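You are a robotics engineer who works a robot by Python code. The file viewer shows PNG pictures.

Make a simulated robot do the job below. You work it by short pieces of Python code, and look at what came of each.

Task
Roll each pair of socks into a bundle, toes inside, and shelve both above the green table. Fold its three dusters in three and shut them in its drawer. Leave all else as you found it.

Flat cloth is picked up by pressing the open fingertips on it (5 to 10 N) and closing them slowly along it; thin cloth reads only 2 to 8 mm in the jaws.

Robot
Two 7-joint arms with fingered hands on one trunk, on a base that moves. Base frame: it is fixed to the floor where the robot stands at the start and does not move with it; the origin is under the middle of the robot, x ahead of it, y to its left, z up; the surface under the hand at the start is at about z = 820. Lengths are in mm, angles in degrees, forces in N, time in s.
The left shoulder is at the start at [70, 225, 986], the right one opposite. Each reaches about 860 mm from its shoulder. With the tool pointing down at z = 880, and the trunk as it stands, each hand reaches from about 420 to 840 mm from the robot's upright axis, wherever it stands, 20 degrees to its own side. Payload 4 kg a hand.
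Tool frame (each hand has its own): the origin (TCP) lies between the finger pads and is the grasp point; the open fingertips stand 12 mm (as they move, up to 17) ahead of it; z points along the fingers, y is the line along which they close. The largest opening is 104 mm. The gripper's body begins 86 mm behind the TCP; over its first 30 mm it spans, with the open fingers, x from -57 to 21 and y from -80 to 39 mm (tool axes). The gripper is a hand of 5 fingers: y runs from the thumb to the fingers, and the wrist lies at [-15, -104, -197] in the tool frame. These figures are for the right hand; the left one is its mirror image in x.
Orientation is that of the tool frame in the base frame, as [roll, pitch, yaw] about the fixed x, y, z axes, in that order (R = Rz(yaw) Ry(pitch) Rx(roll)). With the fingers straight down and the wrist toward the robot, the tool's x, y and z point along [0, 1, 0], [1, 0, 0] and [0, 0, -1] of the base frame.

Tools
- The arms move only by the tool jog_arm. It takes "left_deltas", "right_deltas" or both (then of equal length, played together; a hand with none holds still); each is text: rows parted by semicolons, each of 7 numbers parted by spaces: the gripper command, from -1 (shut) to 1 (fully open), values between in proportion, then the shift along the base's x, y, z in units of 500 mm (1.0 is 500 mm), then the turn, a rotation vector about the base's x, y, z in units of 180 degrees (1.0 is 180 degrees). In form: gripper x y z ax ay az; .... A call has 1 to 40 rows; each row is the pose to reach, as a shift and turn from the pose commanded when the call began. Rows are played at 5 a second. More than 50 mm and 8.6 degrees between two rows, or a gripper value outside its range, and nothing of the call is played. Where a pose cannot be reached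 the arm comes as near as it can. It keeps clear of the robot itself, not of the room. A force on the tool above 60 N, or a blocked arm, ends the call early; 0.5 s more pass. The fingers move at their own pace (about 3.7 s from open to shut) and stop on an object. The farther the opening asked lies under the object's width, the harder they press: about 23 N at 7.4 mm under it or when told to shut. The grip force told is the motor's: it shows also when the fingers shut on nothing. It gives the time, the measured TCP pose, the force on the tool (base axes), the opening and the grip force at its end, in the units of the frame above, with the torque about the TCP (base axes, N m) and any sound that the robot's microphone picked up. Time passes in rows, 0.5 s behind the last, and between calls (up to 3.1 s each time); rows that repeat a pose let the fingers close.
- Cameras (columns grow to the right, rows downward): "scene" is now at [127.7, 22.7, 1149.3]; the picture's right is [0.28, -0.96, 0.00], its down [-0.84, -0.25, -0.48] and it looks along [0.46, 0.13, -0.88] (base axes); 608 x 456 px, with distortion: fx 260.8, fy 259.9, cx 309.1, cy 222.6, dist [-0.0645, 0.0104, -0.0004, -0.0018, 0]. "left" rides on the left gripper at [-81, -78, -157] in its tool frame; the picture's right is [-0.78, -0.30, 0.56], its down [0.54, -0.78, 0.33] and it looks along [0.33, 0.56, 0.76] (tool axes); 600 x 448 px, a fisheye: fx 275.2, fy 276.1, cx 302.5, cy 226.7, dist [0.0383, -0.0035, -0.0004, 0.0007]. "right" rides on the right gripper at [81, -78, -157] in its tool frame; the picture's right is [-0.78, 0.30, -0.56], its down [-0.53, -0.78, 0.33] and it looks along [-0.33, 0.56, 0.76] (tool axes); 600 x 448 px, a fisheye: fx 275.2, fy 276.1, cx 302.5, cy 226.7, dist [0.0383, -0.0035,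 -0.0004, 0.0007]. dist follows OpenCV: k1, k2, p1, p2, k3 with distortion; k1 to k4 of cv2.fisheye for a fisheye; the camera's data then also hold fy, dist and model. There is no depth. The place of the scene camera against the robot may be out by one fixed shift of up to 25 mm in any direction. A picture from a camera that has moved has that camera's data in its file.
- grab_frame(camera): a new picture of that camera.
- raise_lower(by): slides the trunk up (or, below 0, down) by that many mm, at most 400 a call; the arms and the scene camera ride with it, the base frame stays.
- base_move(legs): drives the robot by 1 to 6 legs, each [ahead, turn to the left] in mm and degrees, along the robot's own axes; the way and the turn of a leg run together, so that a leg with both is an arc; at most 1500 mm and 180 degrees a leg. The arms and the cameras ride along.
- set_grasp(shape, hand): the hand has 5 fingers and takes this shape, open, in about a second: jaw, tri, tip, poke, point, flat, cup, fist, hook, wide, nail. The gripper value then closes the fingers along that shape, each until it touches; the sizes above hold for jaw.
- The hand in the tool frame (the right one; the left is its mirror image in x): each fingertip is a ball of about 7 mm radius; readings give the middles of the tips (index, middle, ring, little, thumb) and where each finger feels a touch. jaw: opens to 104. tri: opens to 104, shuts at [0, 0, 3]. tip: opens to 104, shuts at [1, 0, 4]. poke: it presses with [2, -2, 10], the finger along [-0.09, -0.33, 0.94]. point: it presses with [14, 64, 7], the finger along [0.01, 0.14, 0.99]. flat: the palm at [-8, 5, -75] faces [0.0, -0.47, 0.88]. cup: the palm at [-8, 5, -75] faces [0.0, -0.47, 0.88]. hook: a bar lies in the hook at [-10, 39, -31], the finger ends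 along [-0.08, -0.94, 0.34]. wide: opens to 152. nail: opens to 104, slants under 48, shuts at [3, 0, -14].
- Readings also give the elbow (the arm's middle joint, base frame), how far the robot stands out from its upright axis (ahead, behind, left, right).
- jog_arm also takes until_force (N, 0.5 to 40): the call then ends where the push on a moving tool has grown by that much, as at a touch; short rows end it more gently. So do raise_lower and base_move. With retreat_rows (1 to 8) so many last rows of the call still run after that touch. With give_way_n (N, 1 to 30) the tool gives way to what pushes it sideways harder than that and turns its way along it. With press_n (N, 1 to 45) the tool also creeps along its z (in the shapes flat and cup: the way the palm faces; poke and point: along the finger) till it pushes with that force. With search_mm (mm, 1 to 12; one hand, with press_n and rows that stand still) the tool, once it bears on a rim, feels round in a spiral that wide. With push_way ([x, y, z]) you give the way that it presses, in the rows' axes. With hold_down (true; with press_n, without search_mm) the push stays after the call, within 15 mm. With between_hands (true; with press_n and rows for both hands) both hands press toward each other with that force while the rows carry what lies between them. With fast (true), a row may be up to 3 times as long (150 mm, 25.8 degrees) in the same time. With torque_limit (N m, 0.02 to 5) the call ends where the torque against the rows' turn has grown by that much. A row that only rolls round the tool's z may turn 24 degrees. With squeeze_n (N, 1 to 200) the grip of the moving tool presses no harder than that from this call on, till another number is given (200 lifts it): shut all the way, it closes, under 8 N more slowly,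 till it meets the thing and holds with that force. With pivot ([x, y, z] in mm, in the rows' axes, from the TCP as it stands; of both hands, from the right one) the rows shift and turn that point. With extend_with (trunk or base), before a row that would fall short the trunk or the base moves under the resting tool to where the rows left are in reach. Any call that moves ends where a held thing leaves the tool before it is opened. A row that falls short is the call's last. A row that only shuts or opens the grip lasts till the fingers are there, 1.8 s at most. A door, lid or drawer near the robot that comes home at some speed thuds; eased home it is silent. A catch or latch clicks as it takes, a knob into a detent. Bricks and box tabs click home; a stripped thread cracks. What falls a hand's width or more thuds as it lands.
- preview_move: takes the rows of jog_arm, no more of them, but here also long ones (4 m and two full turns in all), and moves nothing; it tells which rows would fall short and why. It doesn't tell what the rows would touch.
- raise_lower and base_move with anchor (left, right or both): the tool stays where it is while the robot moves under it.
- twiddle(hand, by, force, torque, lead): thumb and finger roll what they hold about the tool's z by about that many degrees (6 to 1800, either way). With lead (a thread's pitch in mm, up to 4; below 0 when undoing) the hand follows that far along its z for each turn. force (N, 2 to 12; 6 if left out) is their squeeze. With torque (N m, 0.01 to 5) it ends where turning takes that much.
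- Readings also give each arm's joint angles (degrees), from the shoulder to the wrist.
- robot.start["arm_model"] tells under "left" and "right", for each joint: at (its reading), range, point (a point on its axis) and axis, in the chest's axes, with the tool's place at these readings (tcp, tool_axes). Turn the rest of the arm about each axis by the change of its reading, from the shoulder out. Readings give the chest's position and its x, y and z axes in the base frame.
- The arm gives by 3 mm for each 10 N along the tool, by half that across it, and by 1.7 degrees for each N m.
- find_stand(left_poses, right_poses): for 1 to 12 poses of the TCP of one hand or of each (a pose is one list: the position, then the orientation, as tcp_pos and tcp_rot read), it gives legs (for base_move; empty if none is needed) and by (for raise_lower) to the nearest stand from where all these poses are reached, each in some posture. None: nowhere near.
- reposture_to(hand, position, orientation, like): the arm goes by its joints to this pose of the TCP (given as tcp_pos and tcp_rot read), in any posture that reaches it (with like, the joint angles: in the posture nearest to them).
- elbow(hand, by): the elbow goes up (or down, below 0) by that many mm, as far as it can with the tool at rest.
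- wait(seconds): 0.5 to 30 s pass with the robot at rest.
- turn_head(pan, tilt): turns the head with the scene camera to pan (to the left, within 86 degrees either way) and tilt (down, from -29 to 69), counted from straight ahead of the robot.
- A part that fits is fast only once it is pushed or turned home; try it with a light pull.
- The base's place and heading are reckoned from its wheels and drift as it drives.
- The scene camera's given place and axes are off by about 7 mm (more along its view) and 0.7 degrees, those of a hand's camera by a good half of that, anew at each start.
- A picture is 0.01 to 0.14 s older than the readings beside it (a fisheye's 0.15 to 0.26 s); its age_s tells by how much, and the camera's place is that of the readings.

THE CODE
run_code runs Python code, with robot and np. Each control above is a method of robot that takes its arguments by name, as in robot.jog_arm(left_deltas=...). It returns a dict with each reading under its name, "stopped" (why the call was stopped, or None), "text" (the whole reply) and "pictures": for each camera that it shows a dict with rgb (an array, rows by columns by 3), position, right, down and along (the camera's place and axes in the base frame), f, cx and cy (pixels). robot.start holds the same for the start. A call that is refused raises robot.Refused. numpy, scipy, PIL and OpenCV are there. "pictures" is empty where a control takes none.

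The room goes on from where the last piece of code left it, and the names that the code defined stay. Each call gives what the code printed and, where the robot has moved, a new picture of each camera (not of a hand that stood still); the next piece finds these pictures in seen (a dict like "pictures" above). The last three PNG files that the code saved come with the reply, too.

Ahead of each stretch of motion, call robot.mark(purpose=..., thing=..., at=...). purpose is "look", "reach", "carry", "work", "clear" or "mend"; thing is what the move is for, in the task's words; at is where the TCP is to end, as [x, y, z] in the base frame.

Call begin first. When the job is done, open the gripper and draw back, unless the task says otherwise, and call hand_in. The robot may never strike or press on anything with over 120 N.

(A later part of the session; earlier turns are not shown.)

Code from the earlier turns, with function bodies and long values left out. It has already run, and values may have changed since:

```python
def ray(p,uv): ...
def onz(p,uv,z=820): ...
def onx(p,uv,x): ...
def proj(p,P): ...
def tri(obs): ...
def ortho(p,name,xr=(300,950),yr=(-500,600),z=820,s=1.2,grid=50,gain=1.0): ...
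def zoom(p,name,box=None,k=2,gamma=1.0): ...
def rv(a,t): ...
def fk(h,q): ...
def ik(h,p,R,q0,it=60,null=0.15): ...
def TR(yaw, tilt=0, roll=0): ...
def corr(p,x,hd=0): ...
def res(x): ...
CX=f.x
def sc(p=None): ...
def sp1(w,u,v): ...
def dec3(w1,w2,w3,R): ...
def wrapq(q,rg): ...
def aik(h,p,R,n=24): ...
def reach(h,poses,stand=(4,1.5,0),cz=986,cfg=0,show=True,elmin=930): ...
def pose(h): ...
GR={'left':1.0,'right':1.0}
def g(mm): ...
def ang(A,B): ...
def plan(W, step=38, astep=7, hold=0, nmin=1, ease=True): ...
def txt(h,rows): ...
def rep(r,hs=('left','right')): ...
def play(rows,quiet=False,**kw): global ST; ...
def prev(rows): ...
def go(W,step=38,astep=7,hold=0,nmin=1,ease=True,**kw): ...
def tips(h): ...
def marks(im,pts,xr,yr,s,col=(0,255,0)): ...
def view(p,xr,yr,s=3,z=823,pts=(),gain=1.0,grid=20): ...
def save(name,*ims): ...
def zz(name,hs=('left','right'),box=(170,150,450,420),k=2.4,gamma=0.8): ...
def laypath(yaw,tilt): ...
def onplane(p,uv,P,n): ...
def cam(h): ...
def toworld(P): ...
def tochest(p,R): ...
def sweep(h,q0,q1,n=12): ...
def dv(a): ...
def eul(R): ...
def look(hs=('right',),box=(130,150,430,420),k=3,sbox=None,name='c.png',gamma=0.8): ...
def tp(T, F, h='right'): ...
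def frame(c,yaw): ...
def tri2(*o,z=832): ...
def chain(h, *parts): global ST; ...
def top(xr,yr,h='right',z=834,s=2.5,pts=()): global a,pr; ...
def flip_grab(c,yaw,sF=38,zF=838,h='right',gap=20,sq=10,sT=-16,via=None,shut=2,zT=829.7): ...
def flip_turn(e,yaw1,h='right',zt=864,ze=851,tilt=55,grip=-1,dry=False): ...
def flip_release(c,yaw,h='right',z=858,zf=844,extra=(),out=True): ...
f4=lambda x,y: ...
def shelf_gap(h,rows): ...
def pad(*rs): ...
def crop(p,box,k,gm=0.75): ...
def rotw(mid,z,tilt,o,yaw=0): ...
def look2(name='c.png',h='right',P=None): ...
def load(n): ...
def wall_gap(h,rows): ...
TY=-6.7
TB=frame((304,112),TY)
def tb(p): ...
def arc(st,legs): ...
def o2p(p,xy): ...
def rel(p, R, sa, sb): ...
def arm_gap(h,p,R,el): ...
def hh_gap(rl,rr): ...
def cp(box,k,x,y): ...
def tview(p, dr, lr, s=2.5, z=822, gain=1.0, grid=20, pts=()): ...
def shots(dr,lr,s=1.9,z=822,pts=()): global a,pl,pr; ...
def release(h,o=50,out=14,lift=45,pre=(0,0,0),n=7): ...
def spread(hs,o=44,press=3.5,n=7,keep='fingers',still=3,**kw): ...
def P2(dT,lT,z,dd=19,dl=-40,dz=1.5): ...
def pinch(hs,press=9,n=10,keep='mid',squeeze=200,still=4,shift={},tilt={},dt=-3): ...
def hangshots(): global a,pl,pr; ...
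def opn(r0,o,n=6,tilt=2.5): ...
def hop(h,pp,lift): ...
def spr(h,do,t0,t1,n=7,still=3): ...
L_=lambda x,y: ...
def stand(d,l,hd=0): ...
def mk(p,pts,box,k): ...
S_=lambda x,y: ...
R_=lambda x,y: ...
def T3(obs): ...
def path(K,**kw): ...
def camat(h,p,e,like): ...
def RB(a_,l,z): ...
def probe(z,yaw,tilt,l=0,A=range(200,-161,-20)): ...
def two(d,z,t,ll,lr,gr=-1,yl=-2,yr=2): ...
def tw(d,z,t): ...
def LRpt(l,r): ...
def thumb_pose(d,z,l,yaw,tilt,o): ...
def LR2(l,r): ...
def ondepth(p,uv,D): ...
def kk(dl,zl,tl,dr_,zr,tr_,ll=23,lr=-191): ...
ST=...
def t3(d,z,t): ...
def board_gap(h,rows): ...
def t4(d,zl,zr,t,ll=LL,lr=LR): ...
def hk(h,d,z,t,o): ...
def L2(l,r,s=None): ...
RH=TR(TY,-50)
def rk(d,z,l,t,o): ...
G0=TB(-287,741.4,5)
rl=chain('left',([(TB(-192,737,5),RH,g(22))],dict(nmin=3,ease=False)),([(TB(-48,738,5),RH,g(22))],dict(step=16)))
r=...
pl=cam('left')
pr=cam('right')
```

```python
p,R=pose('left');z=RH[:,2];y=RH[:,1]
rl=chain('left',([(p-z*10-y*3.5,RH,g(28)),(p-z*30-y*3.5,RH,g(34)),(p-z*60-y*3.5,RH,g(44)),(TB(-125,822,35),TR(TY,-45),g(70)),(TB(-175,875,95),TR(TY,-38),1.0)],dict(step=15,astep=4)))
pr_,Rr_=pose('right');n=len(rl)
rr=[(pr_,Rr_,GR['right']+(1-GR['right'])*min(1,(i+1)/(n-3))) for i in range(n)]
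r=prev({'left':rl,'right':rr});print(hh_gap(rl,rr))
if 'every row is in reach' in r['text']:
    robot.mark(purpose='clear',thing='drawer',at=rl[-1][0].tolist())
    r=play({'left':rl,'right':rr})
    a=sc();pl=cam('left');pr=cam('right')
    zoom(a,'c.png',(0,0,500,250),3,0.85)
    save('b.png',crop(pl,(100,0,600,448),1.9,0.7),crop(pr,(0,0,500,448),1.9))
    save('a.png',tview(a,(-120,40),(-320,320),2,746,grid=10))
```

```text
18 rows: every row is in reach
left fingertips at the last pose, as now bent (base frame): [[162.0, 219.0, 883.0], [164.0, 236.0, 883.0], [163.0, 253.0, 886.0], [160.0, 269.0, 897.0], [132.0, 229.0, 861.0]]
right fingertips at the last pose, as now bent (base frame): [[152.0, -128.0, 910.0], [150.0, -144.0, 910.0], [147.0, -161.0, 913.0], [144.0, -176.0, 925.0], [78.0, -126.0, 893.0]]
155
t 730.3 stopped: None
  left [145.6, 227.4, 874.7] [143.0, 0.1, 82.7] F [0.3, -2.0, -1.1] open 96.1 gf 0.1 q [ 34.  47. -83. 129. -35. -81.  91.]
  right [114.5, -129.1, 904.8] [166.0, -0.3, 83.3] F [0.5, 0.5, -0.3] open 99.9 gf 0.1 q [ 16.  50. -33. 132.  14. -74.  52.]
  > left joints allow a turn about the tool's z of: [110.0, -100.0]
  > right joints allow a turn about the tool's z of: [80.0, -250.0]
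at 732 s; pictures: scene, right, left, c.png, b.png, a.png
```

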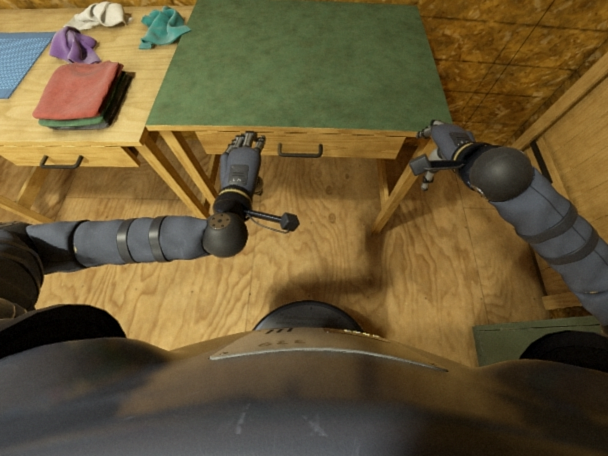

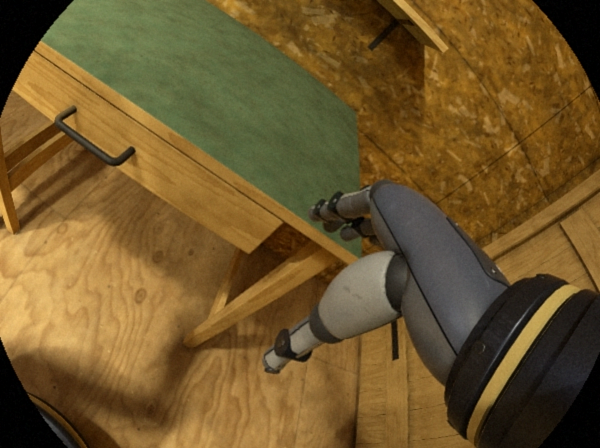

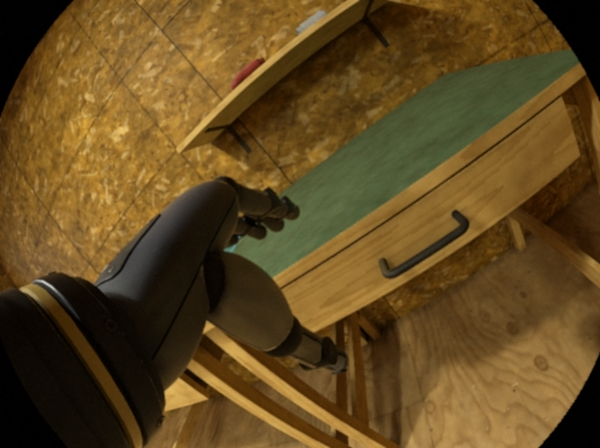

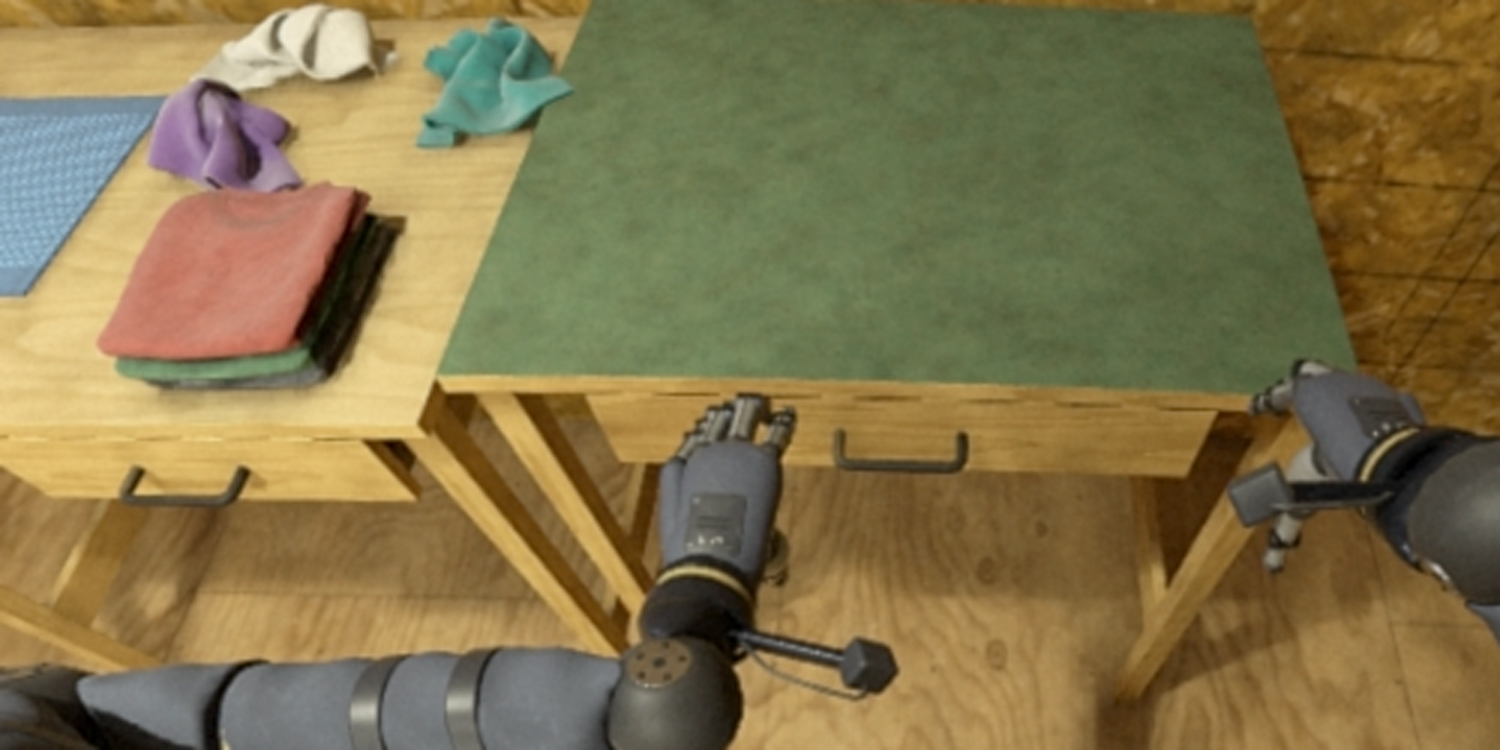

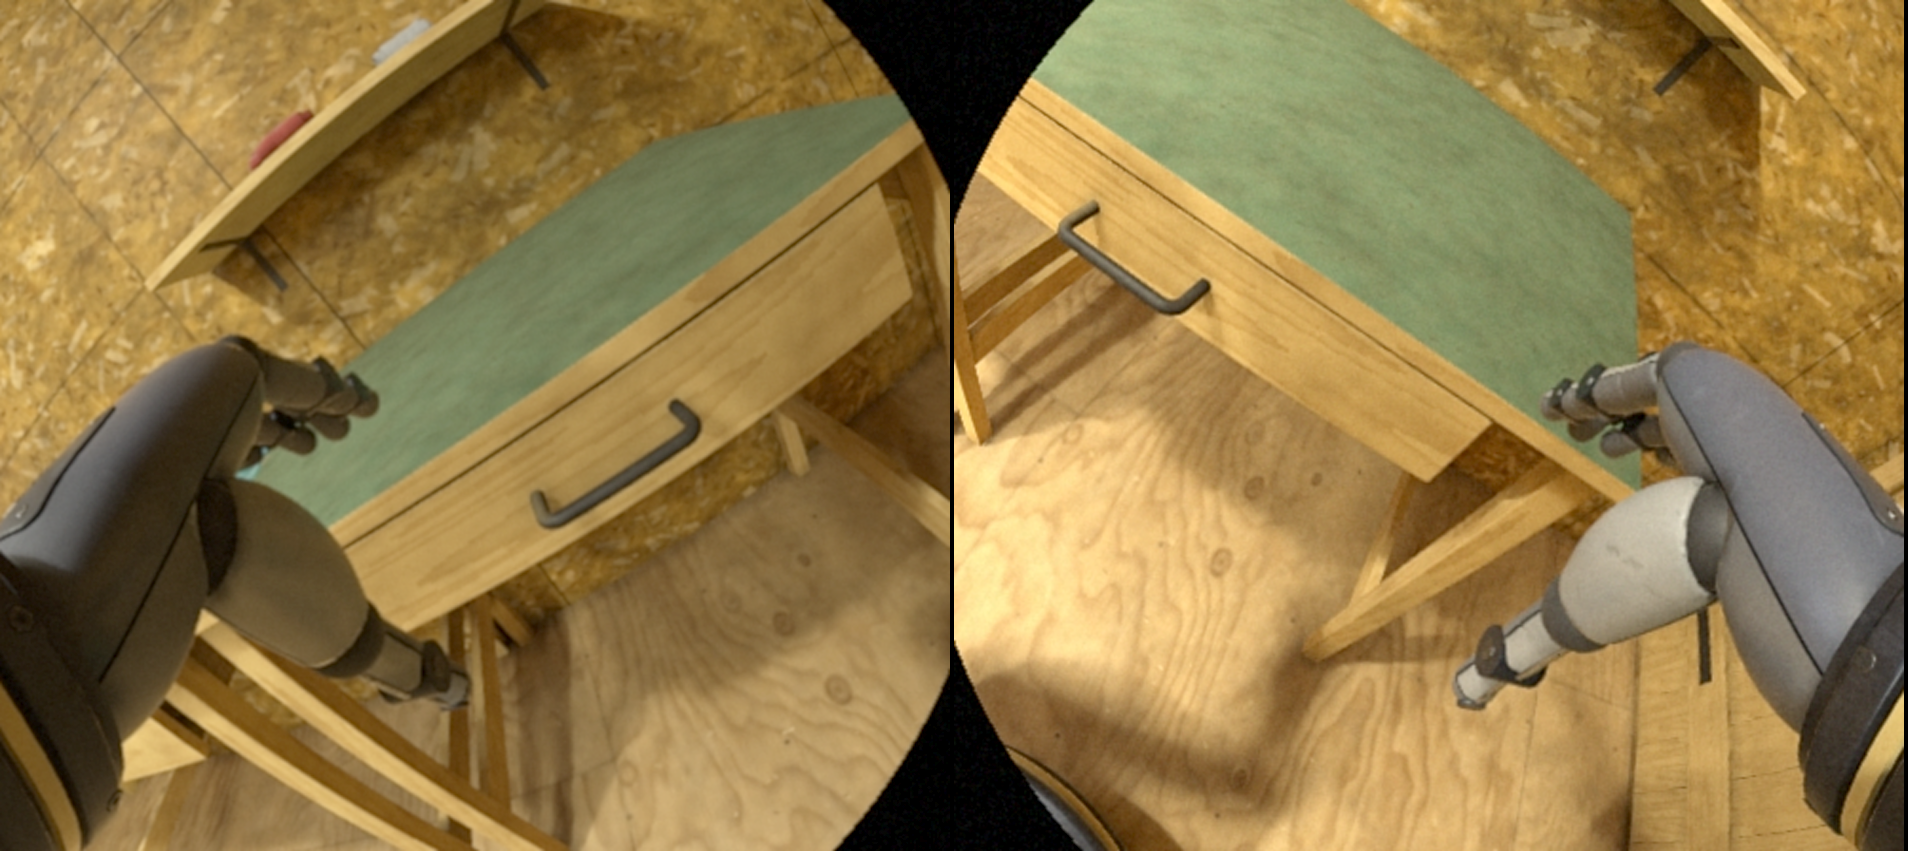

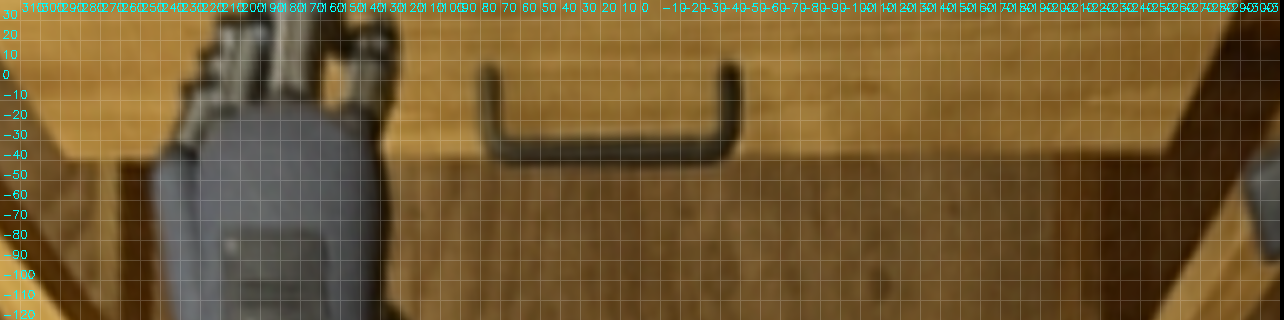

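```python
s0=robot.start['pictures']['scene']
try: s0c=corr(s0,CX,0)
except Exception as e: s0c=s0
save('a.png',tview(s0c,(-60,620),(-450,1000),0.62,822,grid=100),tview(a,(-60,620),(-450,1000),0.62,822,grid=100))
```

```text
at 732 s; pictures: a.png
```

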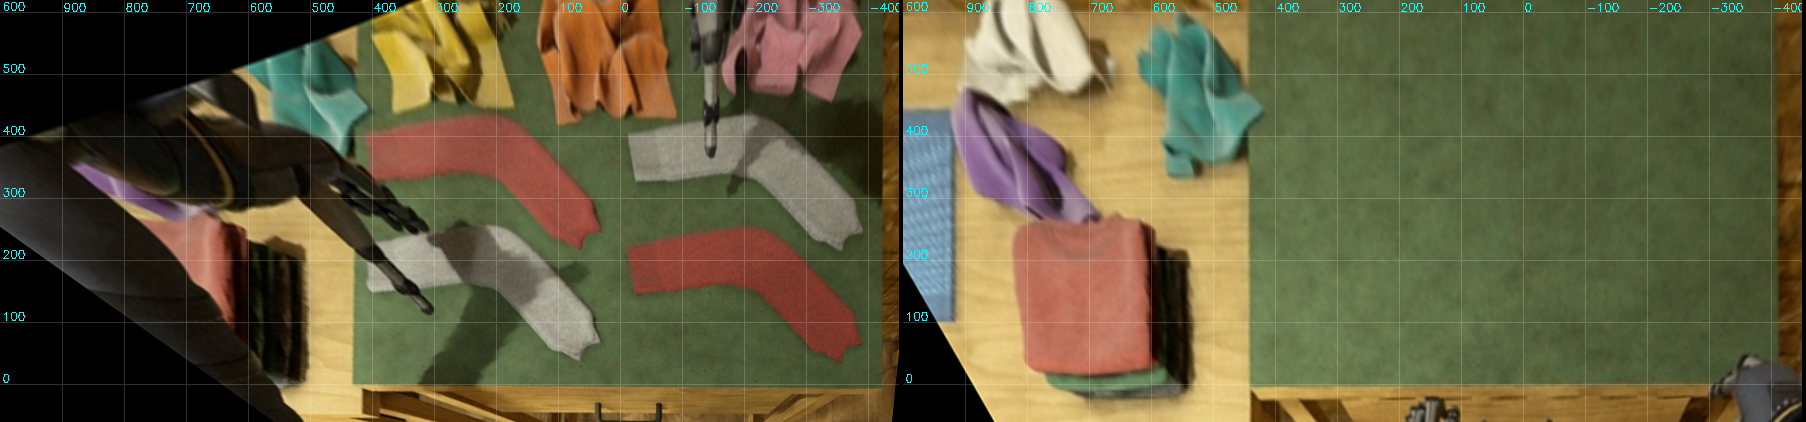

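Request:
hand_in()

```text
Handed in.
```

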